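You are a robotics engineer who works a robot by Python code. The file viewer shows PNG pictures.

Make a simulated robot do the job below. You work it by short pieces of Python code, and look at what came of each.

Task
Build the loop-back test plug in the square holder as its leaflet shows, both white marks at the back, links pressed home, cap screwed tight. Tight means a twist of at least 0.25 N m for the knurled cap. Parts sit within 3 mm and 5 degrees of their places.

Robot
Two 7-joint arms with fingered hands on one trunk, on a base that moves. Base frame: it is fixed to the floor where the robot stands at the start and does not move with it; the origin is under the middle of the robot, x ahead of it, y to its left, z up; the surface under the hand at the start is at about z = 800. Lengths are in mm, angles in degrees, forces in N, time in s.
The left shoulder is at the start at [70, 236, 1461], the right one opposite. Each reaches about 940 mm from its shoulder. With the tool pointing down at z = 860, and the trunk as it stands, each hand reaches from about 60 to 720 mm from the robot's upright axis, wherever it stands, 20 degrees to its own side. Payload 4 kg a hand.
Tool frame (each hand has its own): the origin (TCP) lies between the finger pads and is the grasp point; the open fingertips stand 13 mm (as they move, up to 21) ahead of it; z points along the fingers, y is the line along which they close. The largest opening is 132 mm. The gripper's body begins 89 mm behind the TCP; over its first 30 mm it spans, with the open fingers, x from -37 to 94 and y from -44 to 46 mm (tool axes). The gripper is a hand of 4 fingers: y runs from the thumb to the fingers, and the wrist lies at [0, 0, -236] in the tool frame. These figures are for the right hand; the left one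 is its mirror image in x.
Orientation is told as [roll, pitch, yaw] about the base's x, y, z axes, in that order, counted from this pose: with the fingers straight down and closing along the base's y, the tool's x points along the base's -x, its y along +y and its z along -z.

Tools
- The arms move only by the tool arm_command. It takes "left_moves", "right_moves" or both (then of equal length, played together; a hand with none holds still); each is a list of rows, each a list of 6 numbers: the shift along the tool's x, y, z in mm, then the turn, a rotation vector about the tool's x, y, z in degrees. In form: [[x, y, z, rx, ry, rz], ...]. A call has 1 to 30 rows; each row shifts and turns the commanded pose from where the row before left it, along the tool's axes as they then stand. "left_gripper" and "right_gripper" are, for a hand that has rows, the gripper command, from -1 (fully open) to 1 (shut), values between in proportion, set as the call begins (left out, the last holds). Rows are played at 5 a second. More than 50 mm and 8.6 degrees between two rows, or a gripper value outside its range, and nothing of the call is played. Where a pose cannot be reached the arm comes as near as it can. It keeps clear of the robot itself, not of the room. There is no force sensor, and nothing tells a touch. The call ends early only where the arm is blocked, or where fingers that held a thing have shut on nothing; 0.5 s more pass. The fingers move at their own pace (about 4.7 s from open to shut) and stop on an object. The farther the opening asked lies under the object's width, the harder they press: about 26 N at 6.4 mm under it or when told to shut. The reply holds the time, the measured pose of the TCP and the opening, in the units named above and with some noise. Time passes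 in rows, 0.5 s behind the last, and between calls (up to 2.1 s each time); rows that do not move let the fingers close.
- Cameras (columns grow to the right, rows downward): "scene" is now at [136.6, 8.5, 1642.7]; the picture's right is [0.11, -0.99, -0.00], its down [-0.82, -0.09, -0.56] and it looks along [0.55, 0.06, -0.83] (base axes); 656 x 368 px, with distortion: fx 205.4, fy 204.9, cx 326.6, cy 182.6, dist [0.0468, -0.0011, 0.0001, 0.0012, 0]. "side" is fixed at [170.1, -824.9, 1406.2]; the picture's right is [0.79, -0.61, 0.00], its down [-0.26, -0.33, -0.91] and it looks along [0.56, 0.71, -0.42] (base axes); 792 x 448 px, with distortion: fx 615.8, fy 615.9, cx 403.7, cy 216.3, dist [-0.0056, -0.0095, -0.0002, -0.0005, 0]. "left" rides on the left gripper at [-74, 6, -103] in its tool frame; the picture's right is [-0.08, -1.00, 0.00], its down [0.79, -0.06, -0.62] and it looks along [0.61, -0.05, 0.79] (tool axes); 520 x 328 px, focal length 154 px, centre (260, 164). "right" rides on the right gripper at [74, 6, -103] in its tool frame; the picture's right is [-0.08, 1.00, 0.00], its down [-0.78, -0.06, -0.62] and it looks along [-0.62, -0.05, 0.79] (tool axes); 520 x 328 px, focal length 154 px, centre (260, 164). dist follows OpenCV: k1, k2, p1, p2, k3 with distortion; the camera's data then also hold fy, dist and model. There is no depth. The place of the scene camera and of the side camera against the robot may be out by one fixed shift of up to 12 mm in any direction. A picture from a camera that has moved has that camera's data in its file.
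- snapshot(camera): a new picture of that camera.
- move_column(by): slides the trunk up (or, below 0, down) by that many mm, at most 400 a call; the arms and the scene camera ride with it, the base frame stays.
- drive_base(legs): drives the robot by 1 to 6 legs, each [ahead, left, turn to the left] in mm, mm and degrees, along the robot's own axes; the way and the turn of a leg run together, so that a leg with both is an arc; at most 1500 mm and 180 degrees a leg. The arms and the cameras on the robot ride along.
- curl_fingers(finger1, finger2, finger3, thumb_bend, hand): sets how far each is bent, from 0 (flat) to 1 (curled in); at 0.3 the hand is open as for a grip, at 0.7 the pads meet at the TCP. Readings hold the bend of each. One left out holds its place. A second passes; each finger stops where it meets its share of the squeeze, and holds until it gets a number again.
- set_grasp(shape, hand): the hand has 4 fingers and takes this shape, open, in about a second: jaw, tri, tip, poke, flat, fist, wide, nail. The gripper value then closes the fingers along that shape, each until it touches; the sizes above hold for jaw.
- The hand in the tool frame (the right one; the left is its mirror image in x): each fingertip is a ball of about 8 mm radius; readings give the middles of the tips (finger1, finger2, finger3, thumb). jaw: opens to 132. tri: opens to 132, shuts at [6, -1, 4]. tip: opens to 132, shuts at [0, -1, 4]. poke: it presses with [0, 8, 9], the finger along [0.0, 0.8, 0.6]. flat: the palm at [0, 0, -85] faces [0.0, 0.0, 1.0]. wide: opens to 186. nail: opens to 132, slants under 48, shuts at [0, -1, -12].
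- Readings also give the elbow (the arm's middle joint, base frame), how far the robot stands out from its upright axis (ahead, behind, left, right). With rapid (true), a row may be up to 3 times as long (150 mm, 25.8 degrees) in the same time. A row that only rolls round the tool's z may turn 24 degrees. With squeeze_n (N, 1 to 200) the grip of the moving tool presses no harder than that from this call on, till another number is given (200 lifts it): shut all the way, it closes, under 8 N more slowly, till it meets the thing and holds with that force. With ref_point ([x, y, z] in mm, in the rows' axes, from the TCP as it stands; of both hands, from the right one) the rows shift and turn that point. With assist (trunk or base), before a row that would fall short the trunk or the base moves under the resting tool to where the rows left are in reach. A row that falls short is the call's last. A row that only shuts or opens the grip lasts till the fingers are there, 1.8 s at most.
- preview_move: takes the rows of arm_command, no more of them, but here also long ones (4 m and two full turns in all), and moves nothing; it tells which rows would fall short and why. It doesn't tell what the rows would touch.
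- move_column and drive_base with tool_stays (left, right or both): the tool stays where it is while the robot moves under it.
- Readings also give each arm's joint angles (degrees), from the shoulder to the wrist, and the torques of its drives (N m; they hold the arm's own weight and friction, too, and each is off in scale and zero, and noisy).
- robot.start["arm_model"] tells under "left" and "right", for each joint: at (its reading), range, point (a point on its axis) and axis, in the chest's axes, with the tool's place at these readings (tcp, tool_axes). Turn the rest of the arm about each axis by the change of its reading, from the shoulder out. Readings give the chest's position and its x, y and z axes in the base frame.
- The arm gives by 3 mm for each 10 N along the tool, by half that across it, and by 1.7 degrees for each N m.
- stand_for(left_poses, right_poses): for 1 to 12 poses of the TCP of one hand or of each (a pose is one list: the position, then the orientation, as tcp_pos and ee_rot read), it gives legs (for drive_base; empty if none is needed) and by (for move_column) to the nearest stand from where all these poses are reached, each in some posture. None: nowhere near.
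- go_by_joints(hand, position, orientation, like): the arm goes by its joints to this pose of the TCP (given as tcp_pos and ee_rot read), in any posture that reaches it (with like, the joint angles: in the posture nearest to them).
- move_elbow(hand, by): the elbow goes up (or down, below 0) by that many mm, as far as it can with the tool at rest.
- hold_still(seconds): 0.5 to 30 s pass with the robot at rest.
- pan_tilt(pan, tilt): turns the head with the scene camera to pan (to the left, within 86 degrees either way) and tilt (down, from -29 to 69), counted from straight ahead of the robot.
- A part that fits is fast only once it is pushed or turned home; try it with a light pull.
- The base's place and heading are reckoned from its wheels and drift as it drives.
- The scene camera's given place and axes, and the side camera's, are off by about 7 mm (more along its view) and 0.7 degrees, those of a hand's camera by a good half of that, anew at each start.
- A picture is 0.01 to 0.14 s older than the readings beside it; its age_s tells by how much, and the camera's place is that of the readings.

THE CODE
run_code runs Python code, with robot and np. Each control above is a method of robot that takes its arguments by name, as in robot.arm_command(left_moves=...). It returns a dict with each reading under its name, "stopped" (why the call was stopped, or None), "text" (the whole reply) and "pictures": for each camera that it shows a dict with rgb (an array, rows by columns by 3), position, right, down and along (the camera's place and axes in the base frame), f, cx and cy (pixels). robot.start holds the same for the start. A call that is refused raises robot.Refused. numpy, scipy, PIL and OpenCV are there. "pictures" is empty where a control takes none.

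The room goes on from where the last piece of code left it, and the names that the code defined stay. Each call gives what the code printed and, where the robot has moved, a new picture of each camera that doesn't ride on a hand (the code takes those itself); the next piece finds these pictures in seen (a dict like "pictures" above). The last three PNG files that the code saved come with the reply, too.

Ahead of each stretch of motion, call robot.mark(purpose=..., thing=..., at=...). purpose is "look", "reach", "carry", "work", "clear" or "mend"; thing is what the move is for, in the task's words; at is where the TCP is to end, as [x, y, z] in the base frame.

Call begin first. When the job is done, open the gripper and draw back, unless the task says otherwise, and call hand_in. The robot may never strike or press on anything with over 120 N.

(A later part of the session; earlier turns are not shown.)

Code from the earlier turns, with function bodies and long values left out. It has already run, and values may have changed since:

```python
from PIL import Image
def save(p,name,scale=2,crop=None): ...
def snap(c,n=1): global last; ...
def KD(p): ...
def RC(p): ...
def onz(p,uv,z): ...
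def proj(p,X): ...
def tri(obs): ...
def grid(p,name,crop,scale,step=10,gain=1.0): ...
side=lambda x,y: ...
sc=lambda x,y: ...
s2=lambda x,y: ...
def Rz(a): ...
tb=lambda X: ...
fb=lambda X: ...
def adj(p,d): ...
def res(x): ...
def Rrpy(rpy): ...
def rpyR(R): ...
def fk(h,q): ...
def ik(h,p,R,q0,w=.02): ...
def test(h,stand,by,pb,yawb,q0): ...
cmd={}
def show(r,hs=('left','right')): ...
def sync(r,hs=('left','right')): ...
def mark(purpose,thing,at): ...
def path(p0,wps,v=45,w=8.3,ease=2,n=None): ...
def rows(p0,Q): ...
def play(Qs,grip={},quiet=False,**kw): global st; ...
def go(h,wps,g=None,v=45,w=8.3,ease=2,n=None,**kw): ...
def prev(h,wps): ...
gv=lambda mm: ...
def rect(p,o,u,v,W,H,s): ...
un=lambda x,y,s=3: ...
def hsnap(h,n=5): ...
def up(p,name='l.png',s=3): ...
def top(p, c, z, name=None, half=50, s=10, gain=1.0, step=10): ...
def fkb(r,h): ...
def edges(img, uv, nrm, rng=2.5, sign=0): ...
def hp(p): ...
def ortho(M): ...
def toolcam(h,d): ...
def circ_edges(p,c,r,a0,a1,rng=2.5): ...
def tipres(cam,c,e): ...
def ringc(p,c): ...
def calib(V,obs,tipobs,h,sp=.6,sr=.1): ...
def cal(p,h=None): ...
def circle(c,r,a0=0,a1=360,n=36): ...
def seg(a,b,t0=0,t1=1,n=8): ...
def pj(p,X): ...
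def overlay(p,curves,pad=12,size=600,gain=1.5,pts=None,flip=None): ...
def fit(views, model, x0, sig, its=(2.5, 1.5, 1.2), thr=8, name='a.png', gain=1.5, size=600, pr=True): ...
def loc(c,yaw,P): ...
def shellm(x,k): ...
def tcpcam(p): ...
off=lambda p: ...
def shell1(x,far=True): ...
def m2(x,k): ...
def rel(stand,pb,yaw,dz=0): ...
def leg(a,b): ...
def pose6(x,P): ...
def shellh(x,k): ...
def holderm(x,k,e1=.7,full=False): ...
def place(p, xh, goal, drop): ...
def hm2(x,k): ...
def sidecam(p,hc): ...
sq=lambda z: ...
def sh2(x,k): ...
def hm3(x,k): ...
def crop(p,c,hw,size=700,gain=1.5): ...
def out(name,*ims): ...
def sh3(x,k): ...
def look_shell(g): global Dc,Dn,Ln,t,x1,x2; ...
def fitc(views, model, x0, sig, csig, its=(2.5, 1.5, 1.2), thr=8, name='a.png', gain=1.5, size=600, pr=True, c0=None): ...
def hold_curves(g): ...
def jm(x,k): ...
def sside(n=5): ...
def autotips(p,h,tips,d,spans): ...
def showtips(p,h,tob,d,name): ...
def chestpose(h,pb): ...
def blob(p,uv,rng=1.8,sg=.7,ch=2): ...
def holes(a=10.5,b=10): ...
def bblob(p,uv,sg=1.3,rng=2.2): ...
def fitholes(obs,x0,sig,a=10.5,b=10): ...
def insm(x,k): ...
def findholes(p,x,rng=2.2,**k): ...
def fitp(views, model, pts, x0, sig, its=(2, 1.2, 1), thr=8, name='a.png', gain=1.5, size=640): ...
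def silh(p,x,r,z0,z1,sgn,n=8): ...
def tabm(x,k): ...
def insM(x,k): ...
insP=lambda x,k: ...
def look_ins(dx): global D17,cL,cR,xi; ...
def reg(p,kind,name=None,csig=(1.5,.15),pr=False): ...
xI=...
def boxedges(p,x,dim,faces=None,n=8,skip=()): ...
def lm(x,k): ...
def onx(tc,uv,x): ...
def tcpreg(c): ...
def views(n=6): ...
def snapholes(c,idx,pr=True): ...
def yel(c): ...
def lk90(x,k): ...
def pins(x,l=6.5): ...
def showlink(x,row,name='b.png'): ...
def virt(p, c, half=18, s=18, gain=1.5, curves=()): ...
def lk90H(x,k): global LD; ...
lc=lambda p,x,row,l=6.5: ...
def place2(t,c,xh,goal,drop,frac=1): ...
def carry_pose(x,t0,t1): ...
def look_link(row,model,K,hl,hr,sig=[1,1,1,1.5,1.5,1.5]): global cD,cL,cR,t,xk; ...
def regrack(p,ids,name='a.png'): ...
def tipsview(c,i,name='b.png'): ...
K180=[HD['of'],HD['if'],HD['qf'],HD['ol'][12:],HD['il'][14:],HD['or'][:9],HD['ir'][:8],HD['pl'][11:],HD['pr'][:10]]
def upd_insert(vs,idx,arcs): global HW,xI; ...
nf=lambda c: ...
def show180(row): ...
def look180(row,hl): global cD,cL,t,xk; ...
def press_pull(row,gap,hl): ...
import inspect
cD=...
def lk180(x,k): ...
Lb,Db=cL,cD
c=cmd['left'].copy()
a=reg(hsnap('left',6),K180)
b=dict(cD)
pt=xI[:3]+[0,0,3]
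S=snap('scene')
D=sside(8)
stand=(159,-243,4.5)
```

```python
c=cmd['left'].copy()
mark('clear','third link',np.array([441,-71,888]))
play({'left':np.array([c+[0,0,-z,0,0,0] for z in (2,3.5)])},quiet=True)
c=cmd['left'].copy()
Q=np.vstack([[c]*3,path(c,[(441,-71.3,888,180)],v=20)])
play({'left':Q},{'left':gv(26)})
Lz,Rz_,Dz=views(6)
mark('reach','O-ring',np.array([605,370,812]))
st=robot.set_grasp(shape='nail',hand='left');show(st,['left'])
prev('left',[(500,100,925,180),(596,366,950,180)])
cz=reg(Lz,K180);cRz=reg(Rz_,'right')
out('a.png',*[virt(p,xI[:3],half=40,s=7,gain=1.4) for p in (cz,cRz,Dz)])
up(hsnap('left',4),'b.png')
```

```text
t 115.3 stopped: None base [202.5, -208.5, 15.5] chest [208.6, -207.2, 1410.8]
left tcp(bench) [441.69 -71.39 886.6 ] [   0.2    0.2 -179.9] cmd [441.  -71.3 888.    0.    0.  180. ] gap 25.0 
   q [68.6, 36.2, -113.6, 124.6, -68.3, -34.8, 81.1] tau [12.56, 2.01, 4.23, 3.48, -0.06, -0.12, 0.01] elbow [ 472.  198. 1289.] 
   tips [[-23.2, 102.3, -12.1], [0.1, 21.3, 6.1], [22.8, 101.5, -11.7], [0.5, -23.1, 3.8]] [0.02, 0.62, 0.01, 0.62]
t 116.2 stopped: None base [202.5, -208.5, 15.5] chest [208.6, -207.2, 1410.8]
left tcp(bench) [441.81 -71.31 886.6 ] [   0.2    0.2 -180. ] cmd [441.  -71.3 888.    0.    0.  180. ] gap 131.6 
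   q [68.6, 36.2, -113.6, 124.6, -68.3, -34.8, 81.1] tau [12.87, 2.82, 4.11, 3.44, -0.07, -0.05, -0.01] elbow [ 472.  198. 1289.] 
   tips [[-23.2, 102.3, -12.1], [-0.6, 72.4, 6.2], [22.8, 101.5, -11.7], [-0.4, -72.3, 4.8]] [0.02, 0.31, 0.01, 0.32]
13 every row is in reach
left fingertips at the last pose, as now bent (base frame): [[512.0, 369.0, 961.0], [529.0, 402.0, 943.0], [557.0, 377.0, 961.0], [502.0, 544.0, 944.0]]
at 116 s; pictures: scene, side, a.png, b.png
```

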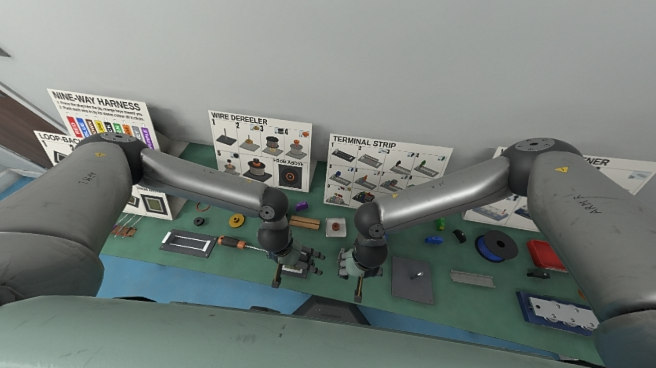

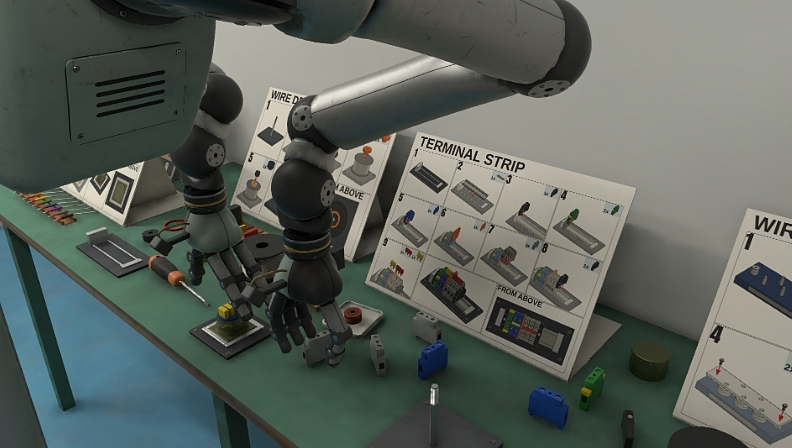

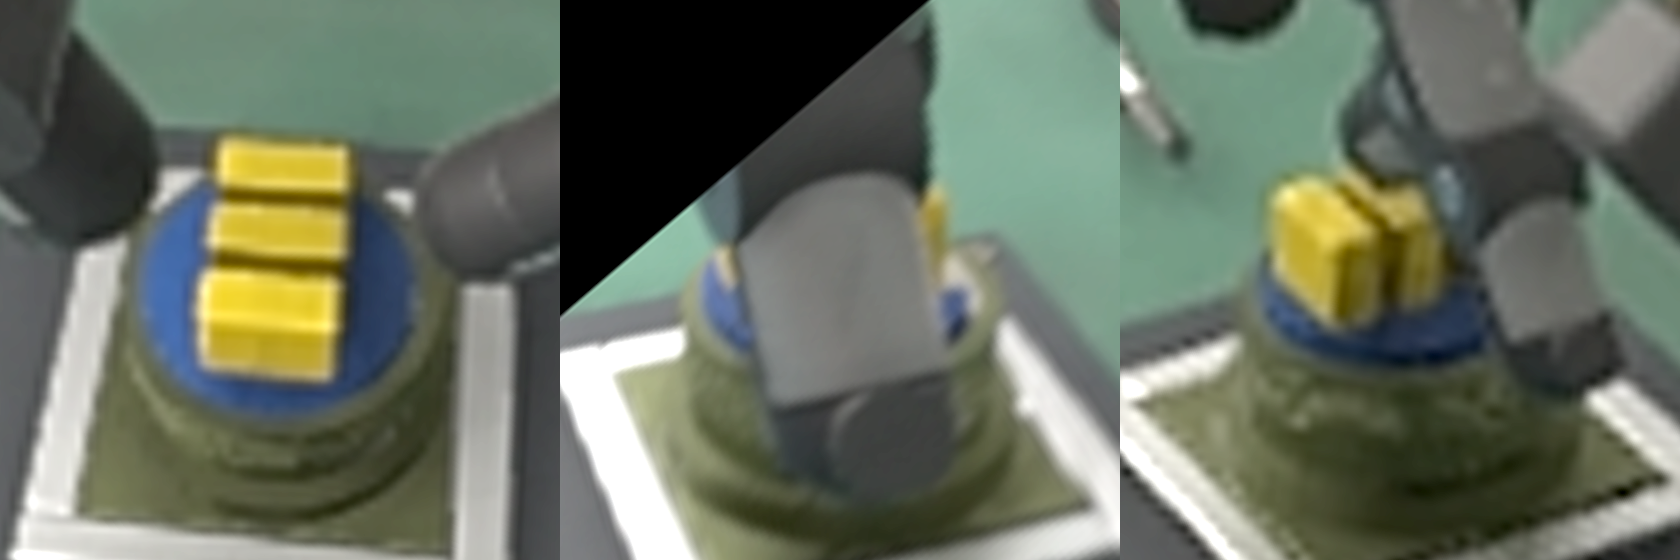

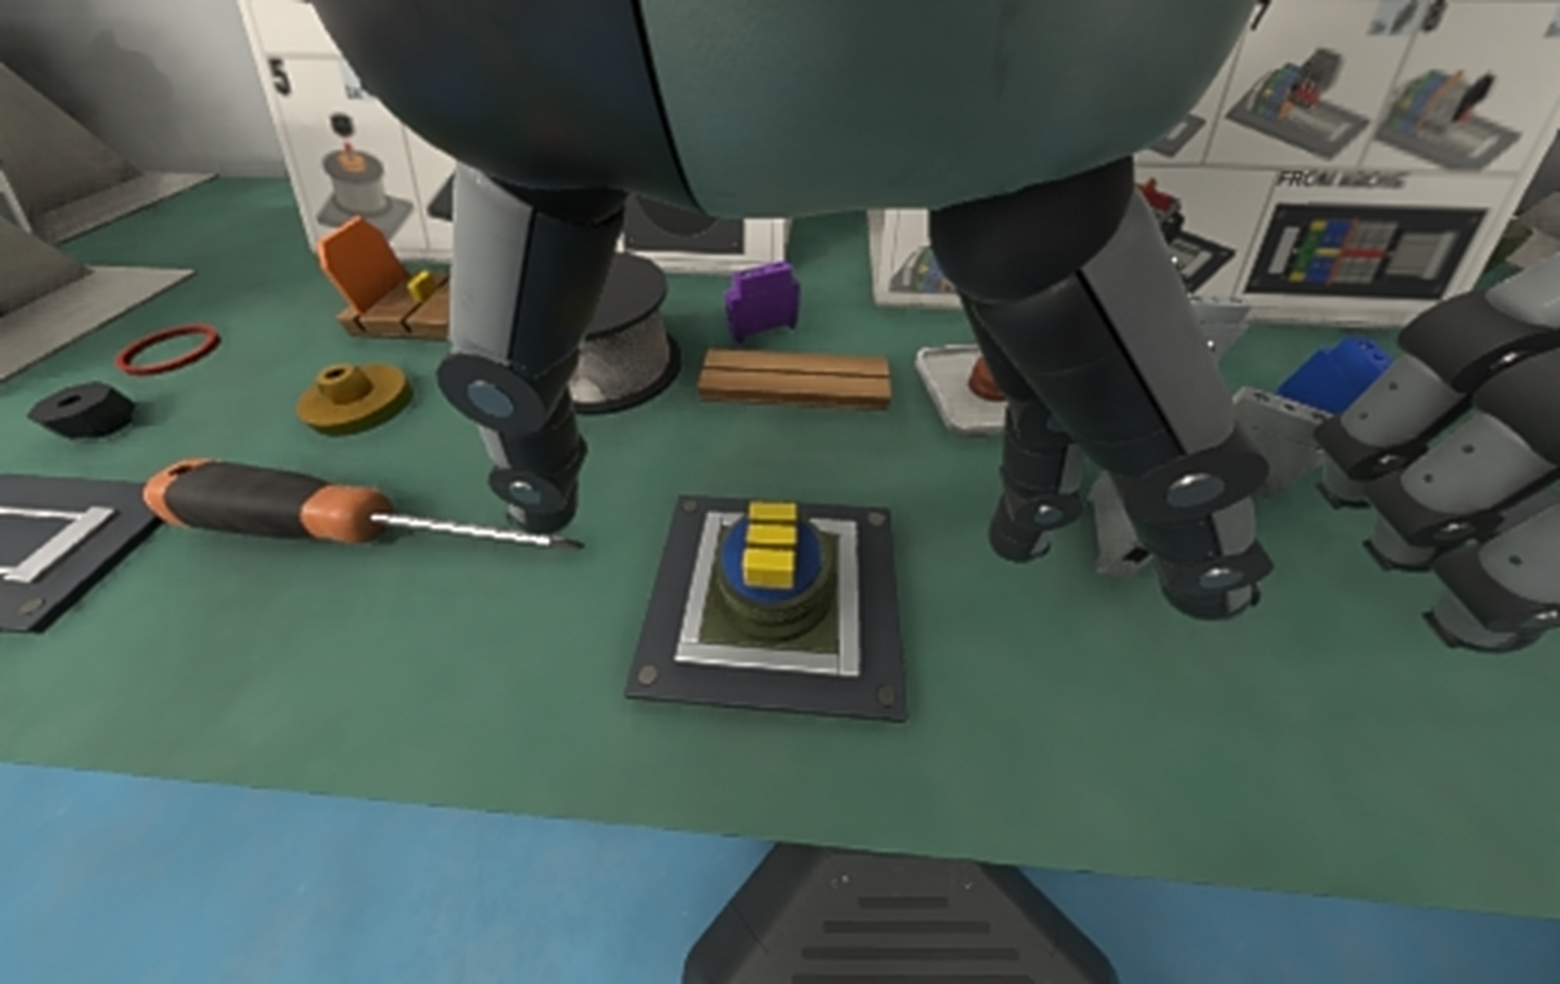

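```python
L_front=hsnap('left',8)
go('left',[(500,100,925,180),(598,364,950,180)],g=gv(66),v=42)
L1,R1,D1=views(8)
up(L1,'a.png');up(R1,'b.png')
cR1=reg(R1,'right');cF=reg(L_front,K180)
out('c.png',*[virt(p,xI[:3]-[0,0,8],half=45,s=6,gain=1.5) for p in (cF,cR1,D1)])
```

```text
t 120.0 stopped: None base [202.5, -208.5, 15.5] chest [208.7, -204.4, 1411.0]
left tcp(bench) [600.4  363.01 948.7 ] [   0.2    0.2 -180. ] cmd [598. 364. 950.   0.   0. 180.] gap 65.9 
   q [84.4, 68.7, -111.1, 73.2, -63.8, 5.5, 1.9] tau [13.87, 3.67, 5.23, -1.33, -0.14, -0.12, 0.05] elbow [ 340.  321. 1385.] 
   tips [[-23.5, 103.0, -12.7], [-0.4, 40.9, 1.4], [23.2, 100.6, -10.7], [0.2, -41.9, 0.1]] [0.0, 0.51, 0.02, 0.44]
at 120 s; pictures: scene, side, a.png, b.png, c.png
```

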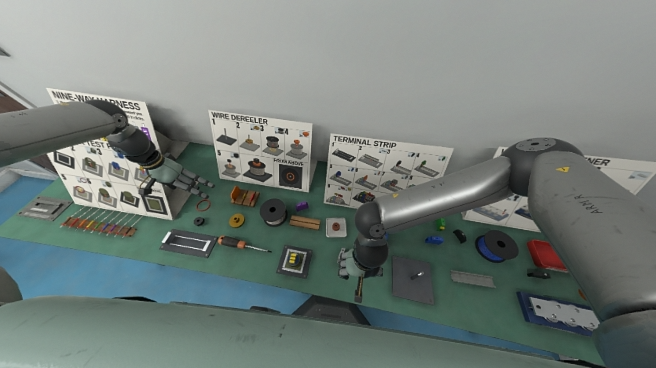

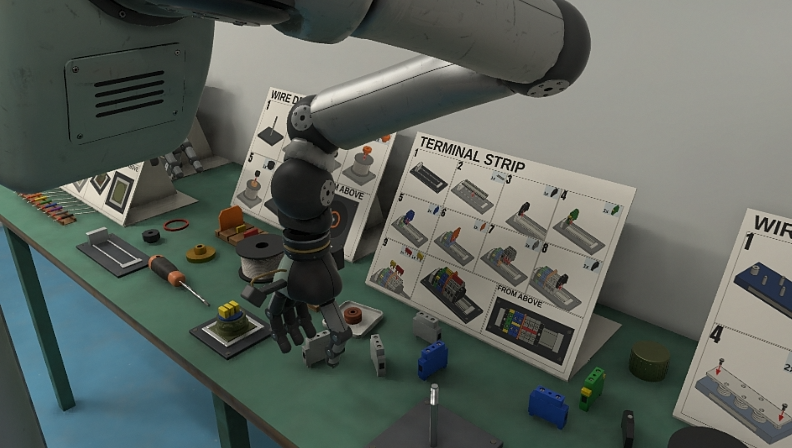

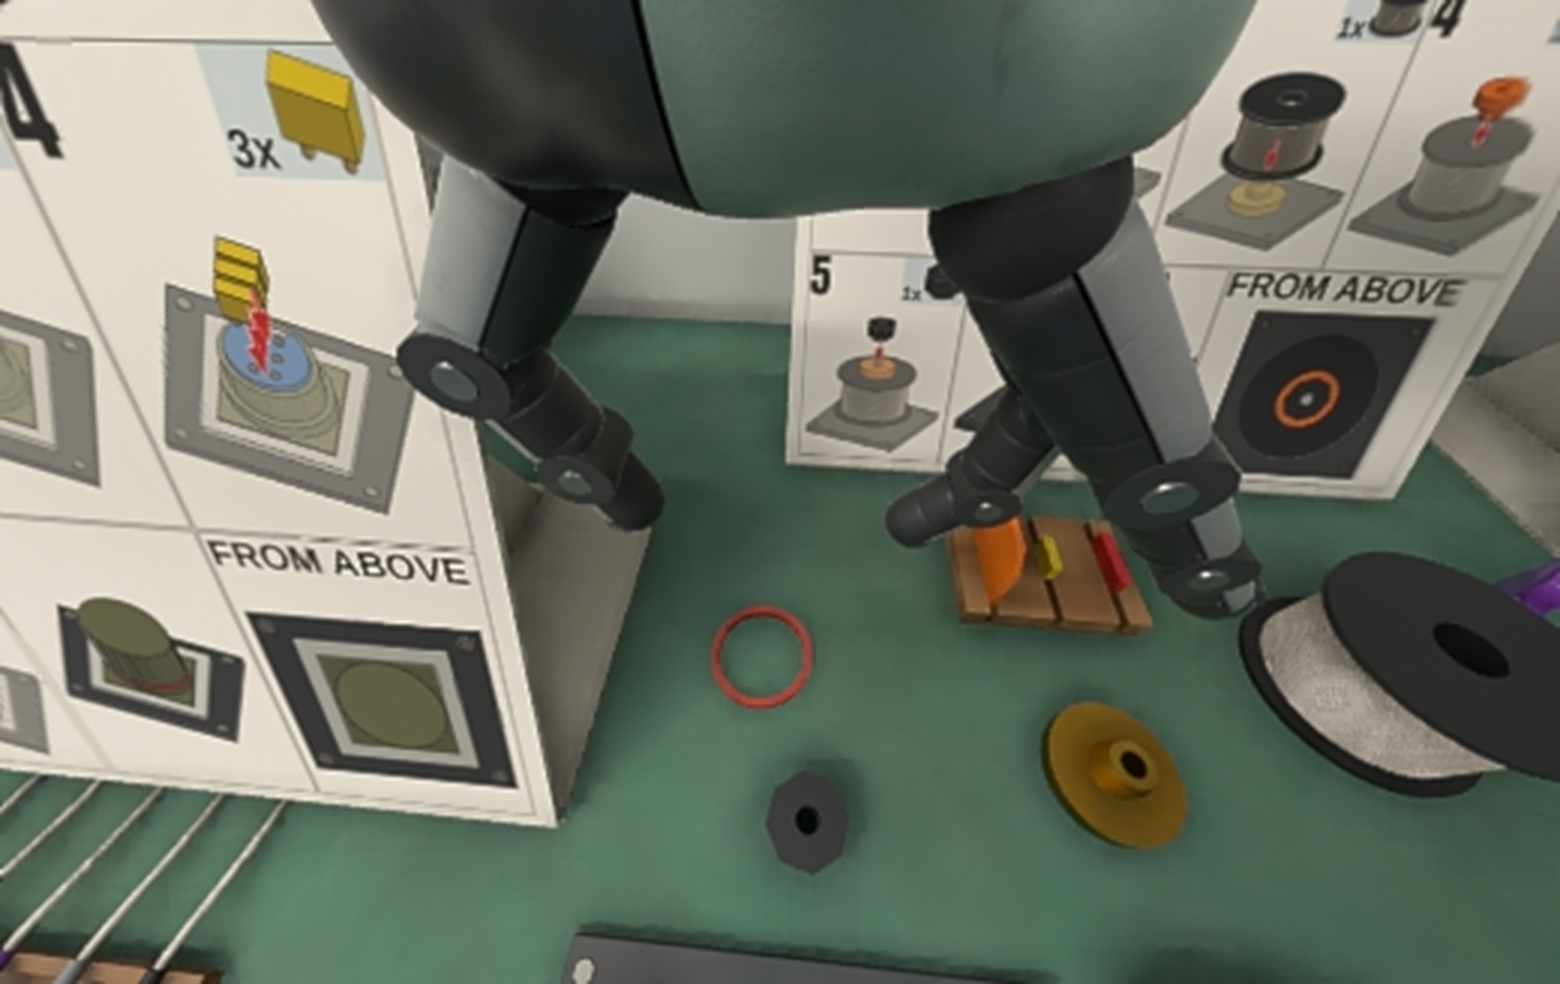

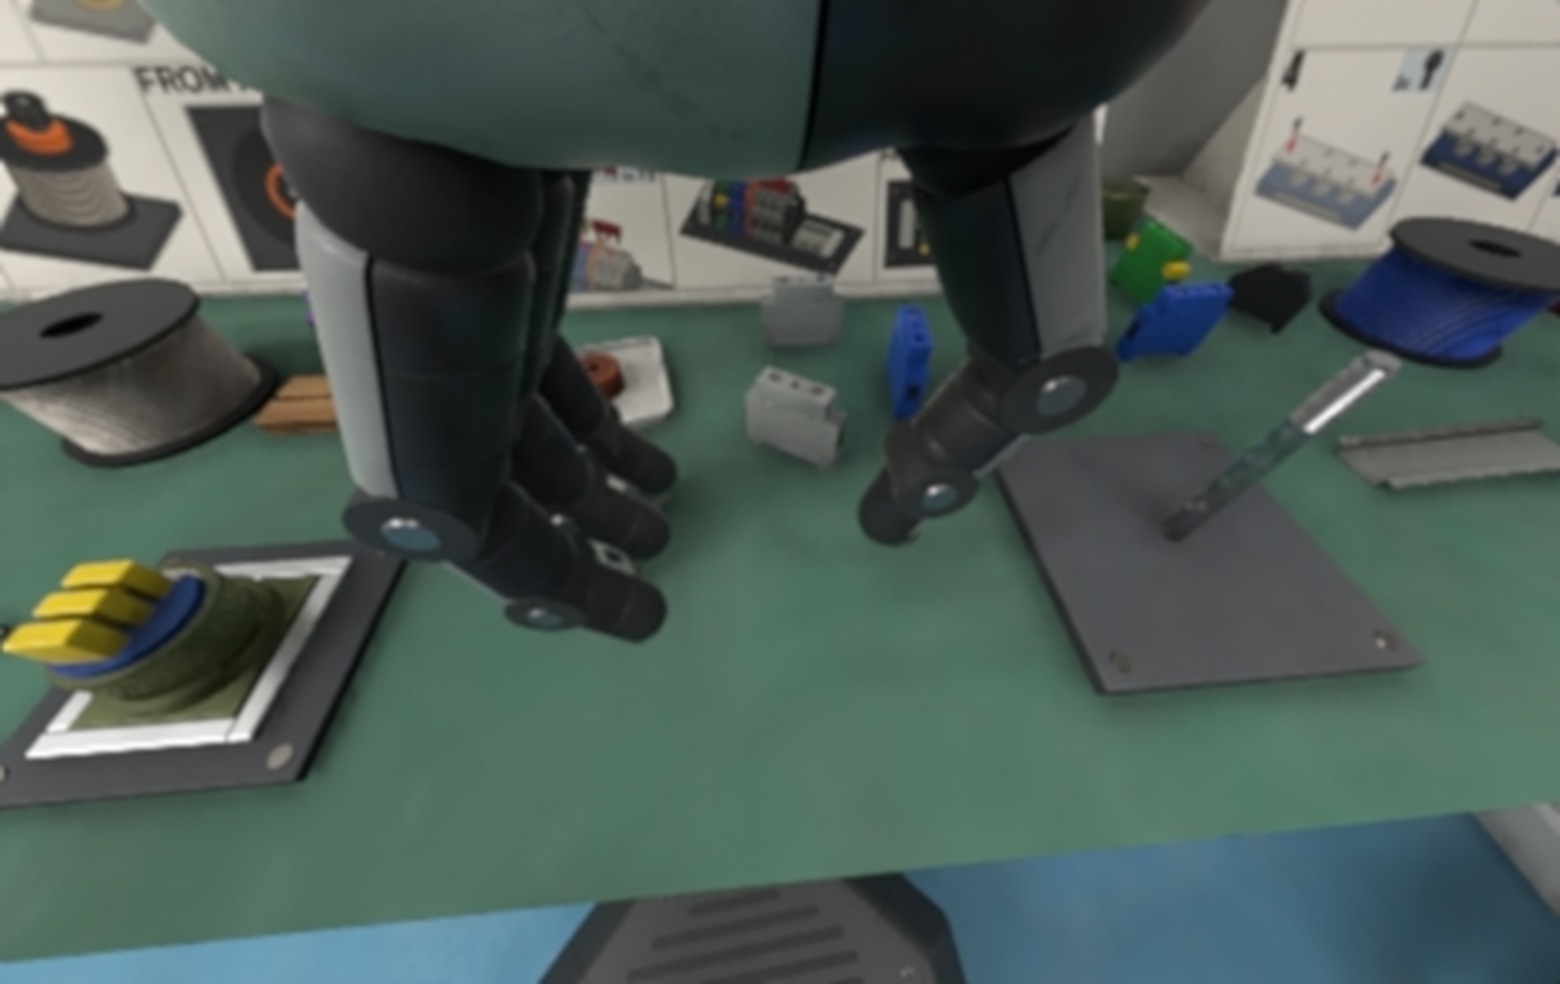

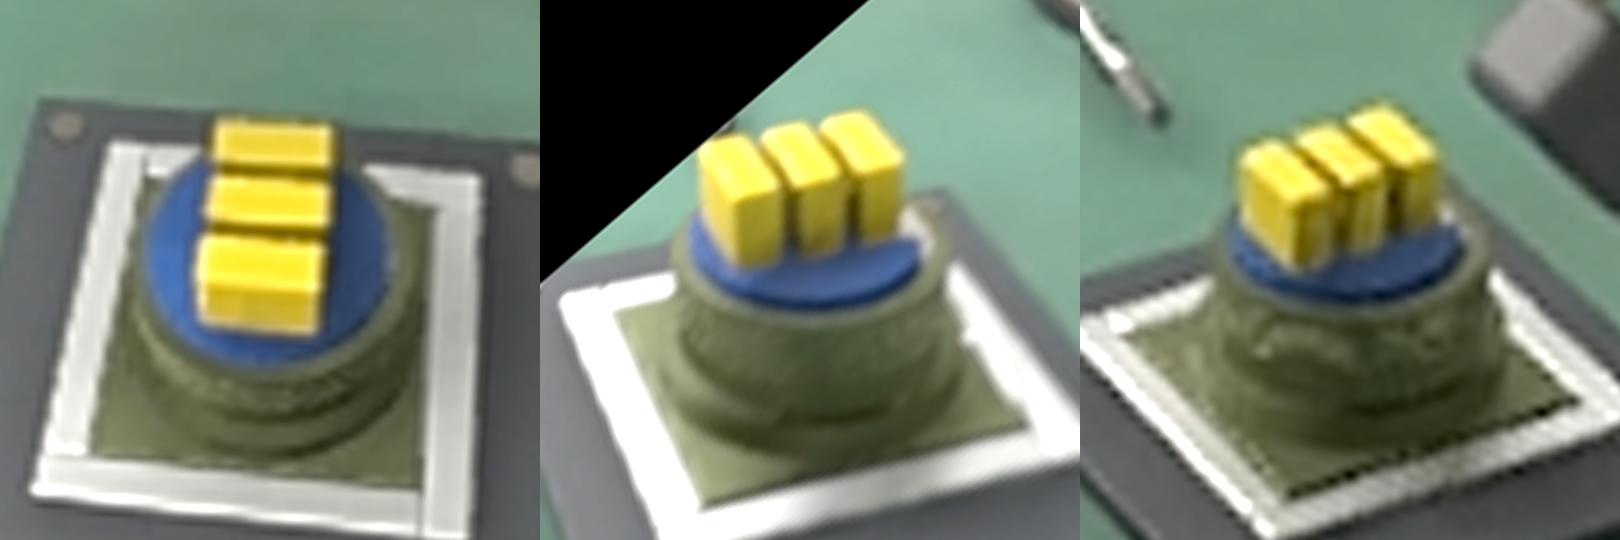

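```python
S1=snap('scene',6)
def red(c):
    c=dict(c);f=c['rgb'].astype(float);v=np.clip(128+(f[...,0]-f[...,1]),0,255);c['feat']=np.dstack([v]*3).astype(np.uint8);return c
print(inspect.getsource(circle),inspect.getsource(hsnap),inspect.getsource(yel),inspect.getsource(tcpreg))
c1=cal(L1)
print(tcpreg(c1))
top(c1,(605,370),803,'b.png',half=45,s=9,gain=1.5)
xr=fit([c1],lambda x,k:[circle((x[0],x[1],803),x[2],0,360,50),circle((x[0],x[1],803),x[3],0,360,50)],[605,370,28,22.5],[10,10,5,5],its=(1.5,1.2,1),name='a.png')
ctr=lambda z:(453,-70.3,z)
cv=[circle(ctr(835.4),23.1,0,360,60),circle(ctr(815.5),26.5,0,360,60),circle(ctr(809.5),26.5,0,360,60),circle(ctr(820),23.1,0,360,60)]
Image.fromarray(np.vstack([np.hstack([virt(p,xI[:3]-[0,0,12],half=38,s=7,gain=2.2,curves=k) for p in (cF,cR1,D1)]) for k in ([],cv)])).save('c.png')
```

```text
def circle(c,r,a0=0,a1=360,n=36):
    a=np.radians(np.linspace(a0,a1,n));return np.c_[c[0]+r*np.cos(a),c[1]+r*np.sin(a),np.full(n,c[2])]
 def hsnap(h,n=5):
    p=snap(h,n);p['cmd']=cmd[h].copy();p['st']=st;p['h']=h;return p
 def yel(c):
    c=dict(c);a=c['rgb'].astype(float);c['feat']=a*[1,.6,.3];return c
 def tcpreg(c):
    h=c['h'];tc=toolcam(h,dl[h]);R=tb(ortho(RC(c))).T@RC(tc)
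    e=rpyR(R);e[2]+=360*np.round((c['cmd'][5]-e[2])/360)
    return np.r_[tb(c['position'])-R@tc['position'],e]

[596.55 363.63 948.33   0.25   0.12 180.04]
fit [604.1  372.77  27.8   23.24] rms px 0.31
at 120 s; pictures: b.png, a.png, c.png
```

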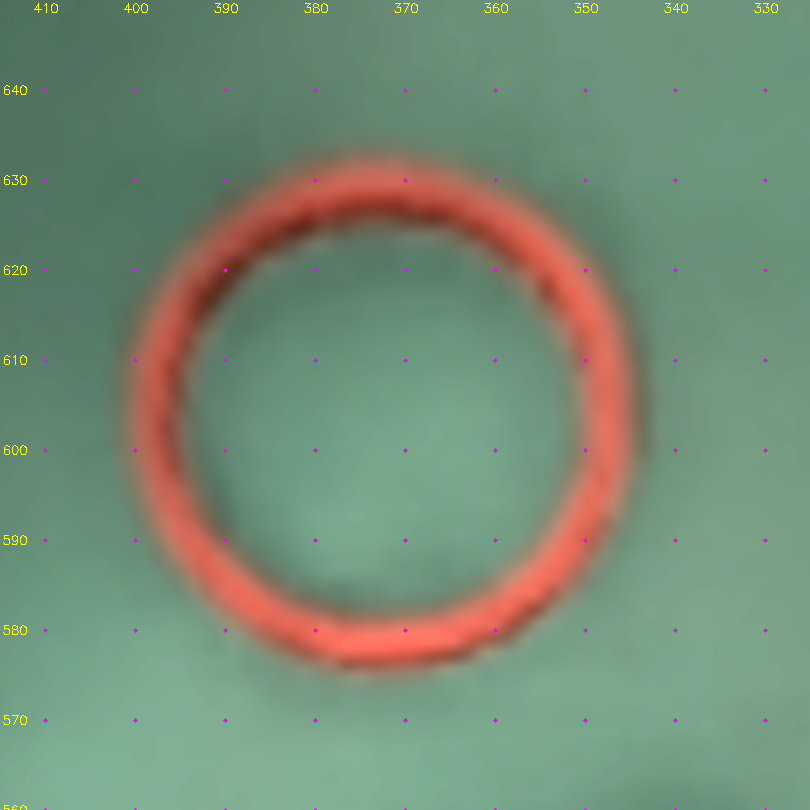

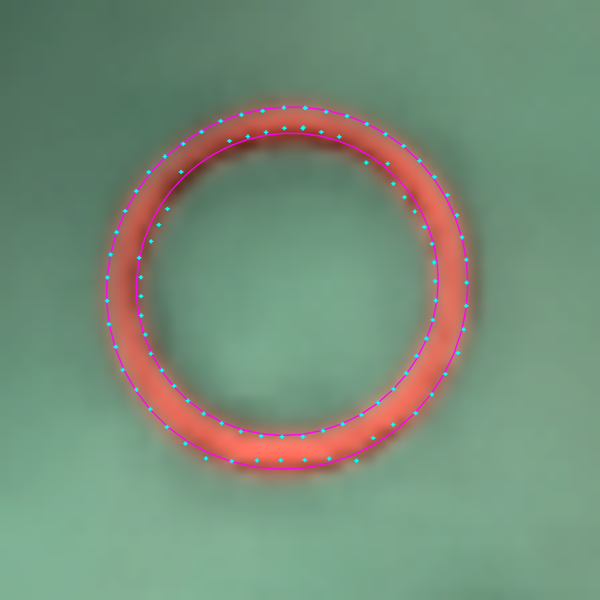

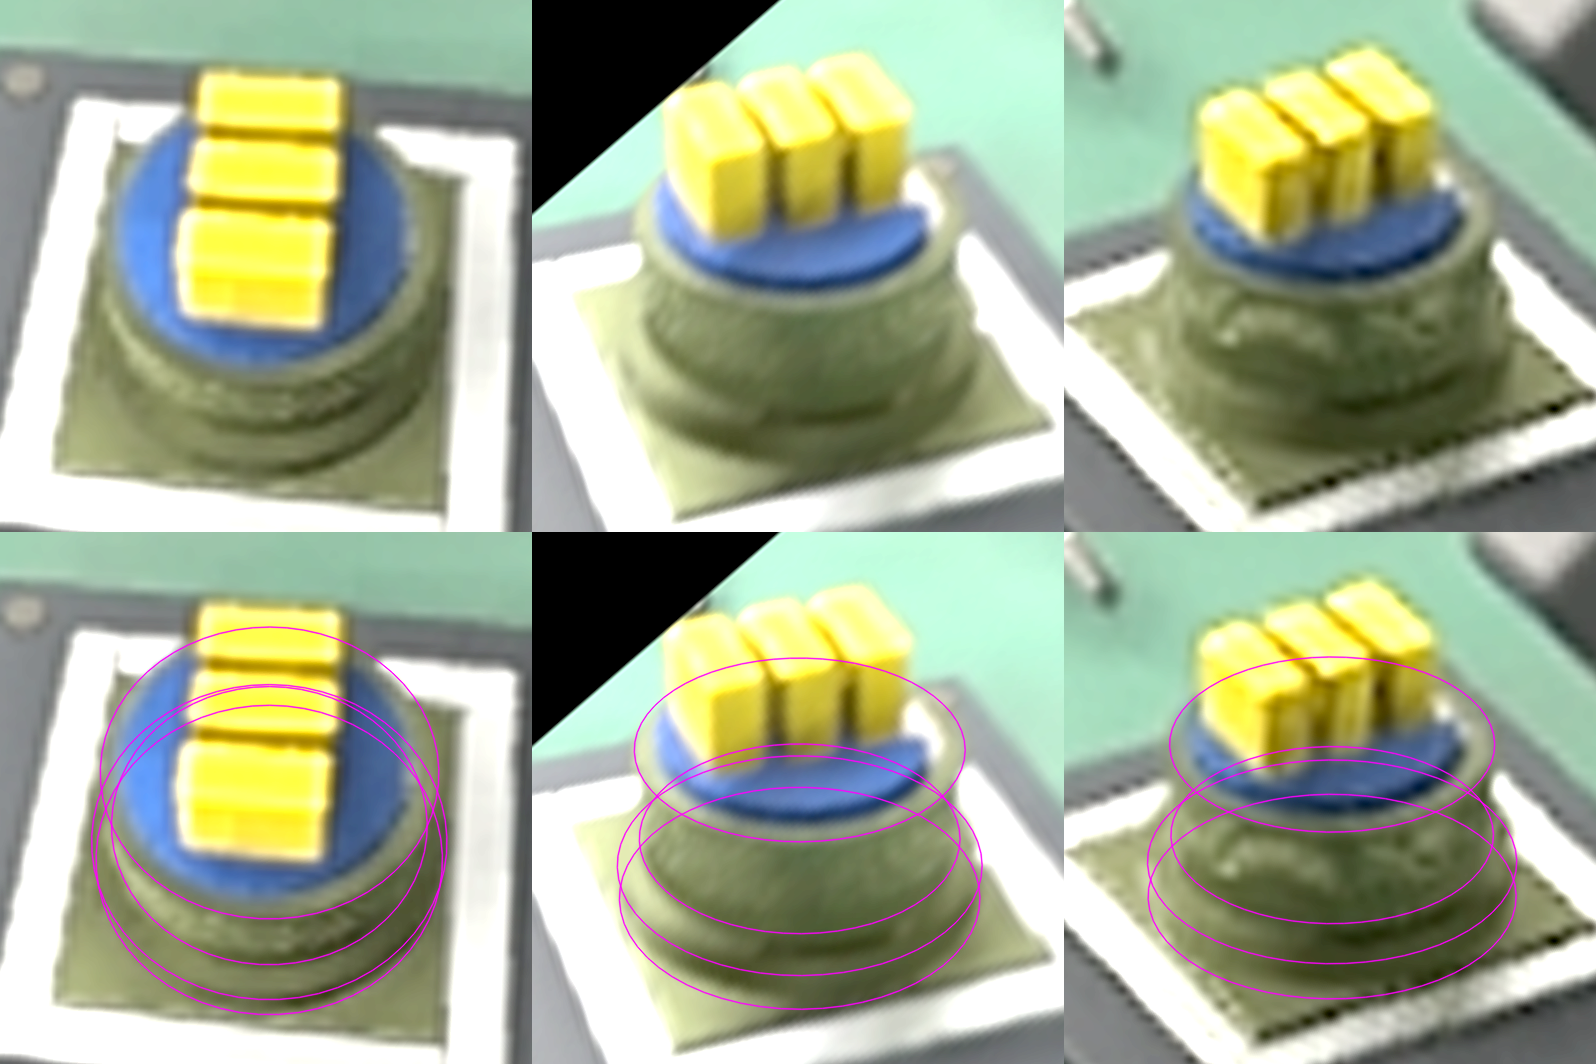

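```python
st=robot.move_column(by=-90,tool_stays='right');cmd['left'][2]-=90
show(st)
L2,R2,D2=views(8)
c2=cal(L2);print(tcpreg(c2))
up(L2,'a.png')
top(c2,(604,372),805.5,'b.png',half=45,s=10,gain=1.5)
```

```text
t 122.0 stopped: None base [202.5, -208.5, 15.5] chest [208.2, -205.7, 1320.9]
left tcp(bench) [599.61 363.16 858.5 ] [   0.2    0.2 -180. ] cmd [598. 364. 860.   0.   0. 180.] gap 65.9 
   q [85.2, 68.5, -112.5, 73.1, -63.3, 5.9, 2.2] tau [12.9, 2.99, 5.46, -1.79, 0.0, 0.08, 0.0] elbow [ 346.  318. 1297.] 
   tips [[-23.5, 103.0, -12.7], [-0.4, 40.9, 1.4], [23.2, 100.6, -10.7], [0.2, -41.9, 0.1]] [0.0, 0.51, 0.02, 0.44]
right tcp(bench) [ 447.13 -290.25  887.8 ] [0.1 0.2 0.2] cmd [ 445. -290.  885.    0.    0.   -0.] gap 52.2 
   q [83.9, 17.2, -111.9, 132.4, -75.9, -20.2, 117.9] tau [18.68, -0.97, 7.34, 3.33, 0.13, -0.04, -0.03] elbow [ 590. -524. 1275.] 
   tips [[22.6, 34.2, 4.6], [0.7, 34.4, 5.1], [-22.8, 34.0, 4.0], [-0.1, -35.8, 2.7]] [0.54, 0.54, 0.54, 0.54]
[598.36 362.64 857.41   0.25   0.11 180.11]
at 122 s; pictures: scene, side, a.png, b.png
```

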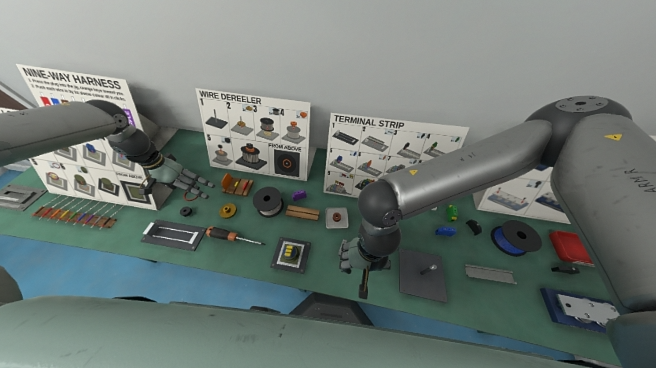

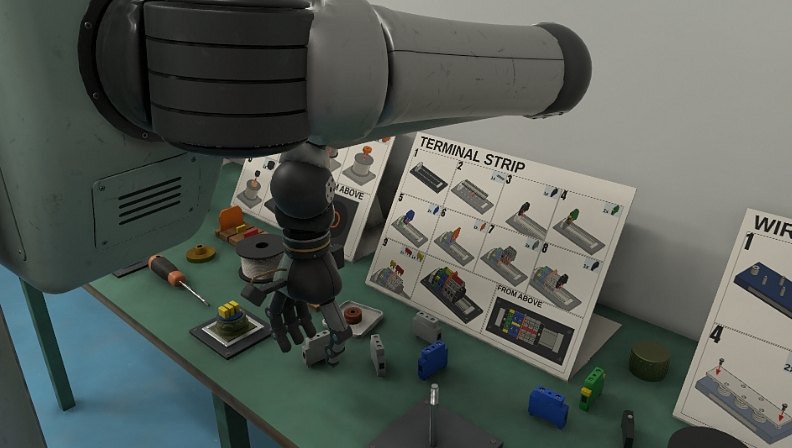

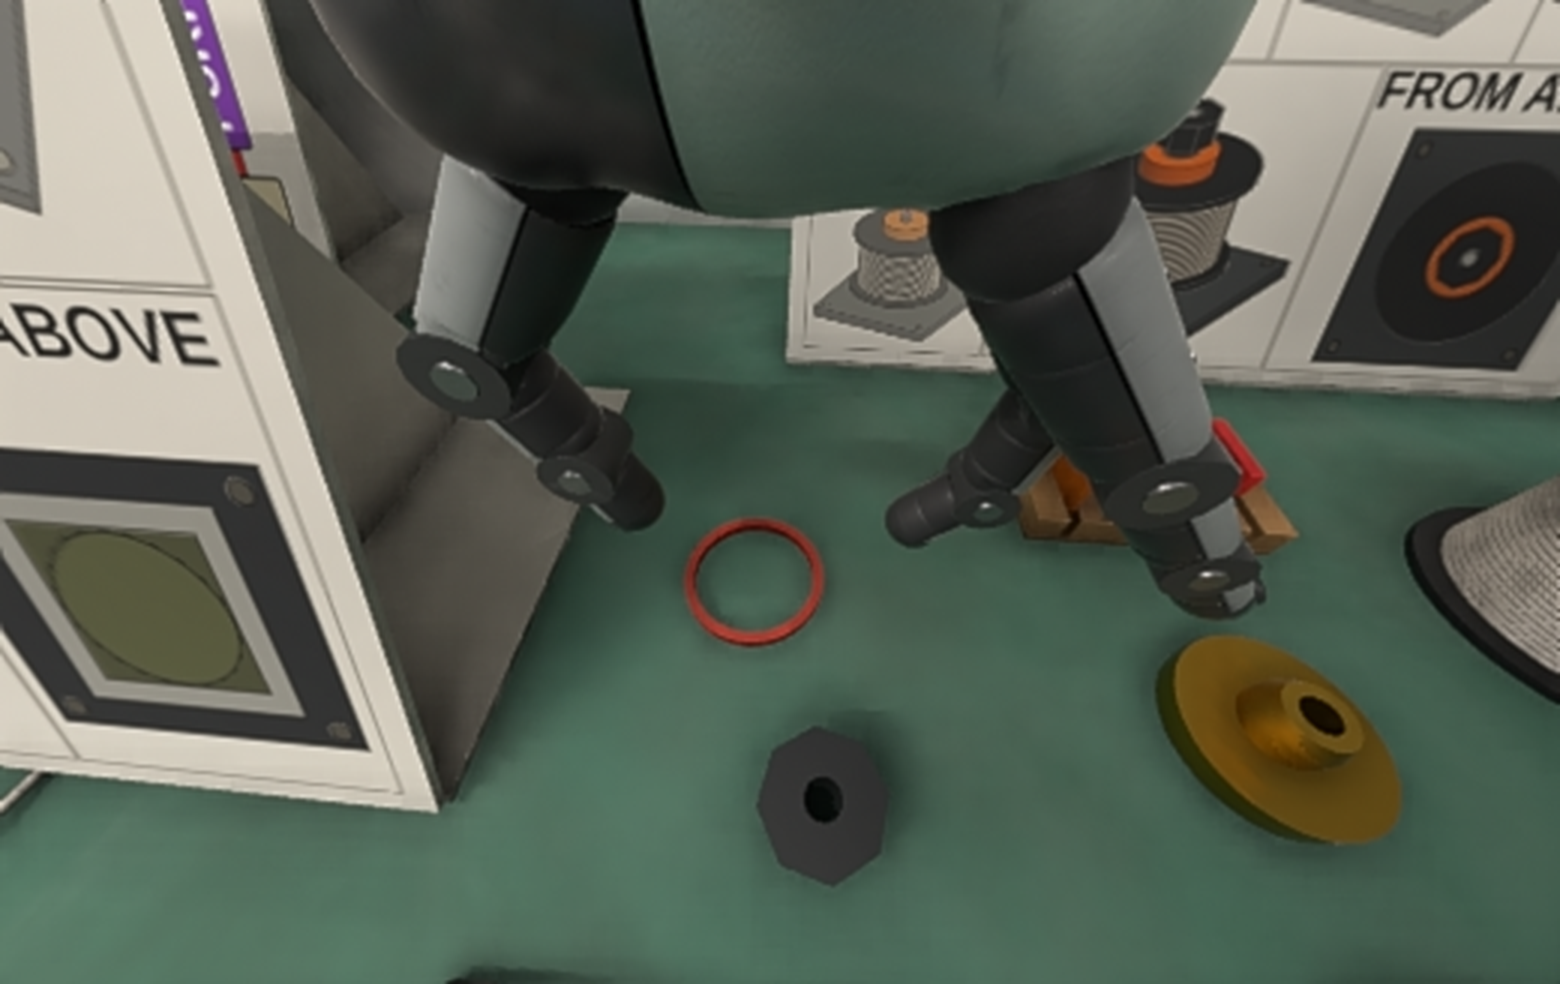

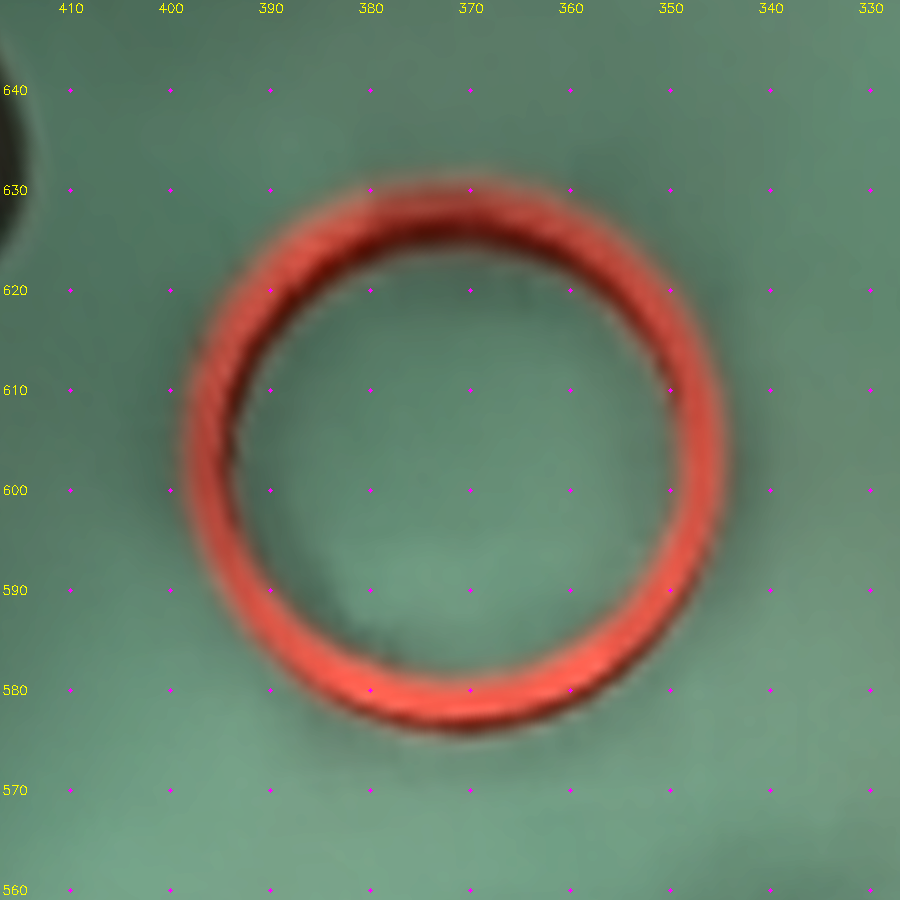

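```python
go('left',[(603,370,840,.4,0,180),(604.1,371.6,815.5,.6,0,180)],v=18)
L3=hsnap('left',8);c3=cal(L3);t3=tcpreg(c3);print(t3)
up(L3,'a.png')
def ringm(x,k,c=None,H=4.5):
    P=lambda r,z,a0,a1,n:pose6(x[:6],circle((0,0,z),r,a0,a1,n))
    return [P(x[6],0,-95,95,24),P(x[7],0,85,275,24),P(x[6],-H,130,230,14),P(x[7],-H,-50,50,14)]
xr=fit([c3],ringm,[604,371.5,805.3,0,0,0,27.2,23.2],[3,3,.05,.01,.01,.01,1,1],its=(2.5,1.5,1),name='b.png')
T=[t3[:3]+Rrpy(t3[3:])@np.array(q) for q in np.array(st['left_fingertips'])[[1,3]]];print(T,np.mean(T,0))
out('c.png',virt(c3,np.mean(T,0),half=60,s=8,gain=1.6,curves=[np.array(T)]+[circle(q,8) for q in T]))
```

```text
t 123.4 stopped: None base [202.5, -208.5, 15.5] chest [208.4, -205.7, 1320.9]
left tcp(bench) [606.1  370.86 813.2 ] [   0.8    0.1 -180. ] cmd [604.1 371.6 815.5   0.6   0.  180. ] gap 65.9 
   q [78.6, 63.7, -112.9, 64.6, -57.3, 9.6, 0.4] tau [14.64, 6.73, 4.71, -1.54, 0.03, -0.09, -0.01] elbow [ 365.  307. 1276.] 
   tips [[-23.5, 103.0, -12.7], [-0.4, 40.9, 1.4], [23.2, 100.6, -10.7], [0.2, -41.9, 0.1]] [0.0, 0.51, 0.01, 0.44]
[603.97 370.57 813.88   0.87  -0.03 180.03]
fit [605.2  372.34 805.3   -0.     0.    -0.    27.24  23.57] rms px 0.15
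[array([603.59, 329.66, 813.1 ]), array([604.14, 412.47, 813.14])] [603.87 371.06 813.12]
at 123 s; pictures: scene, side, a.png, b.png, c.png
```

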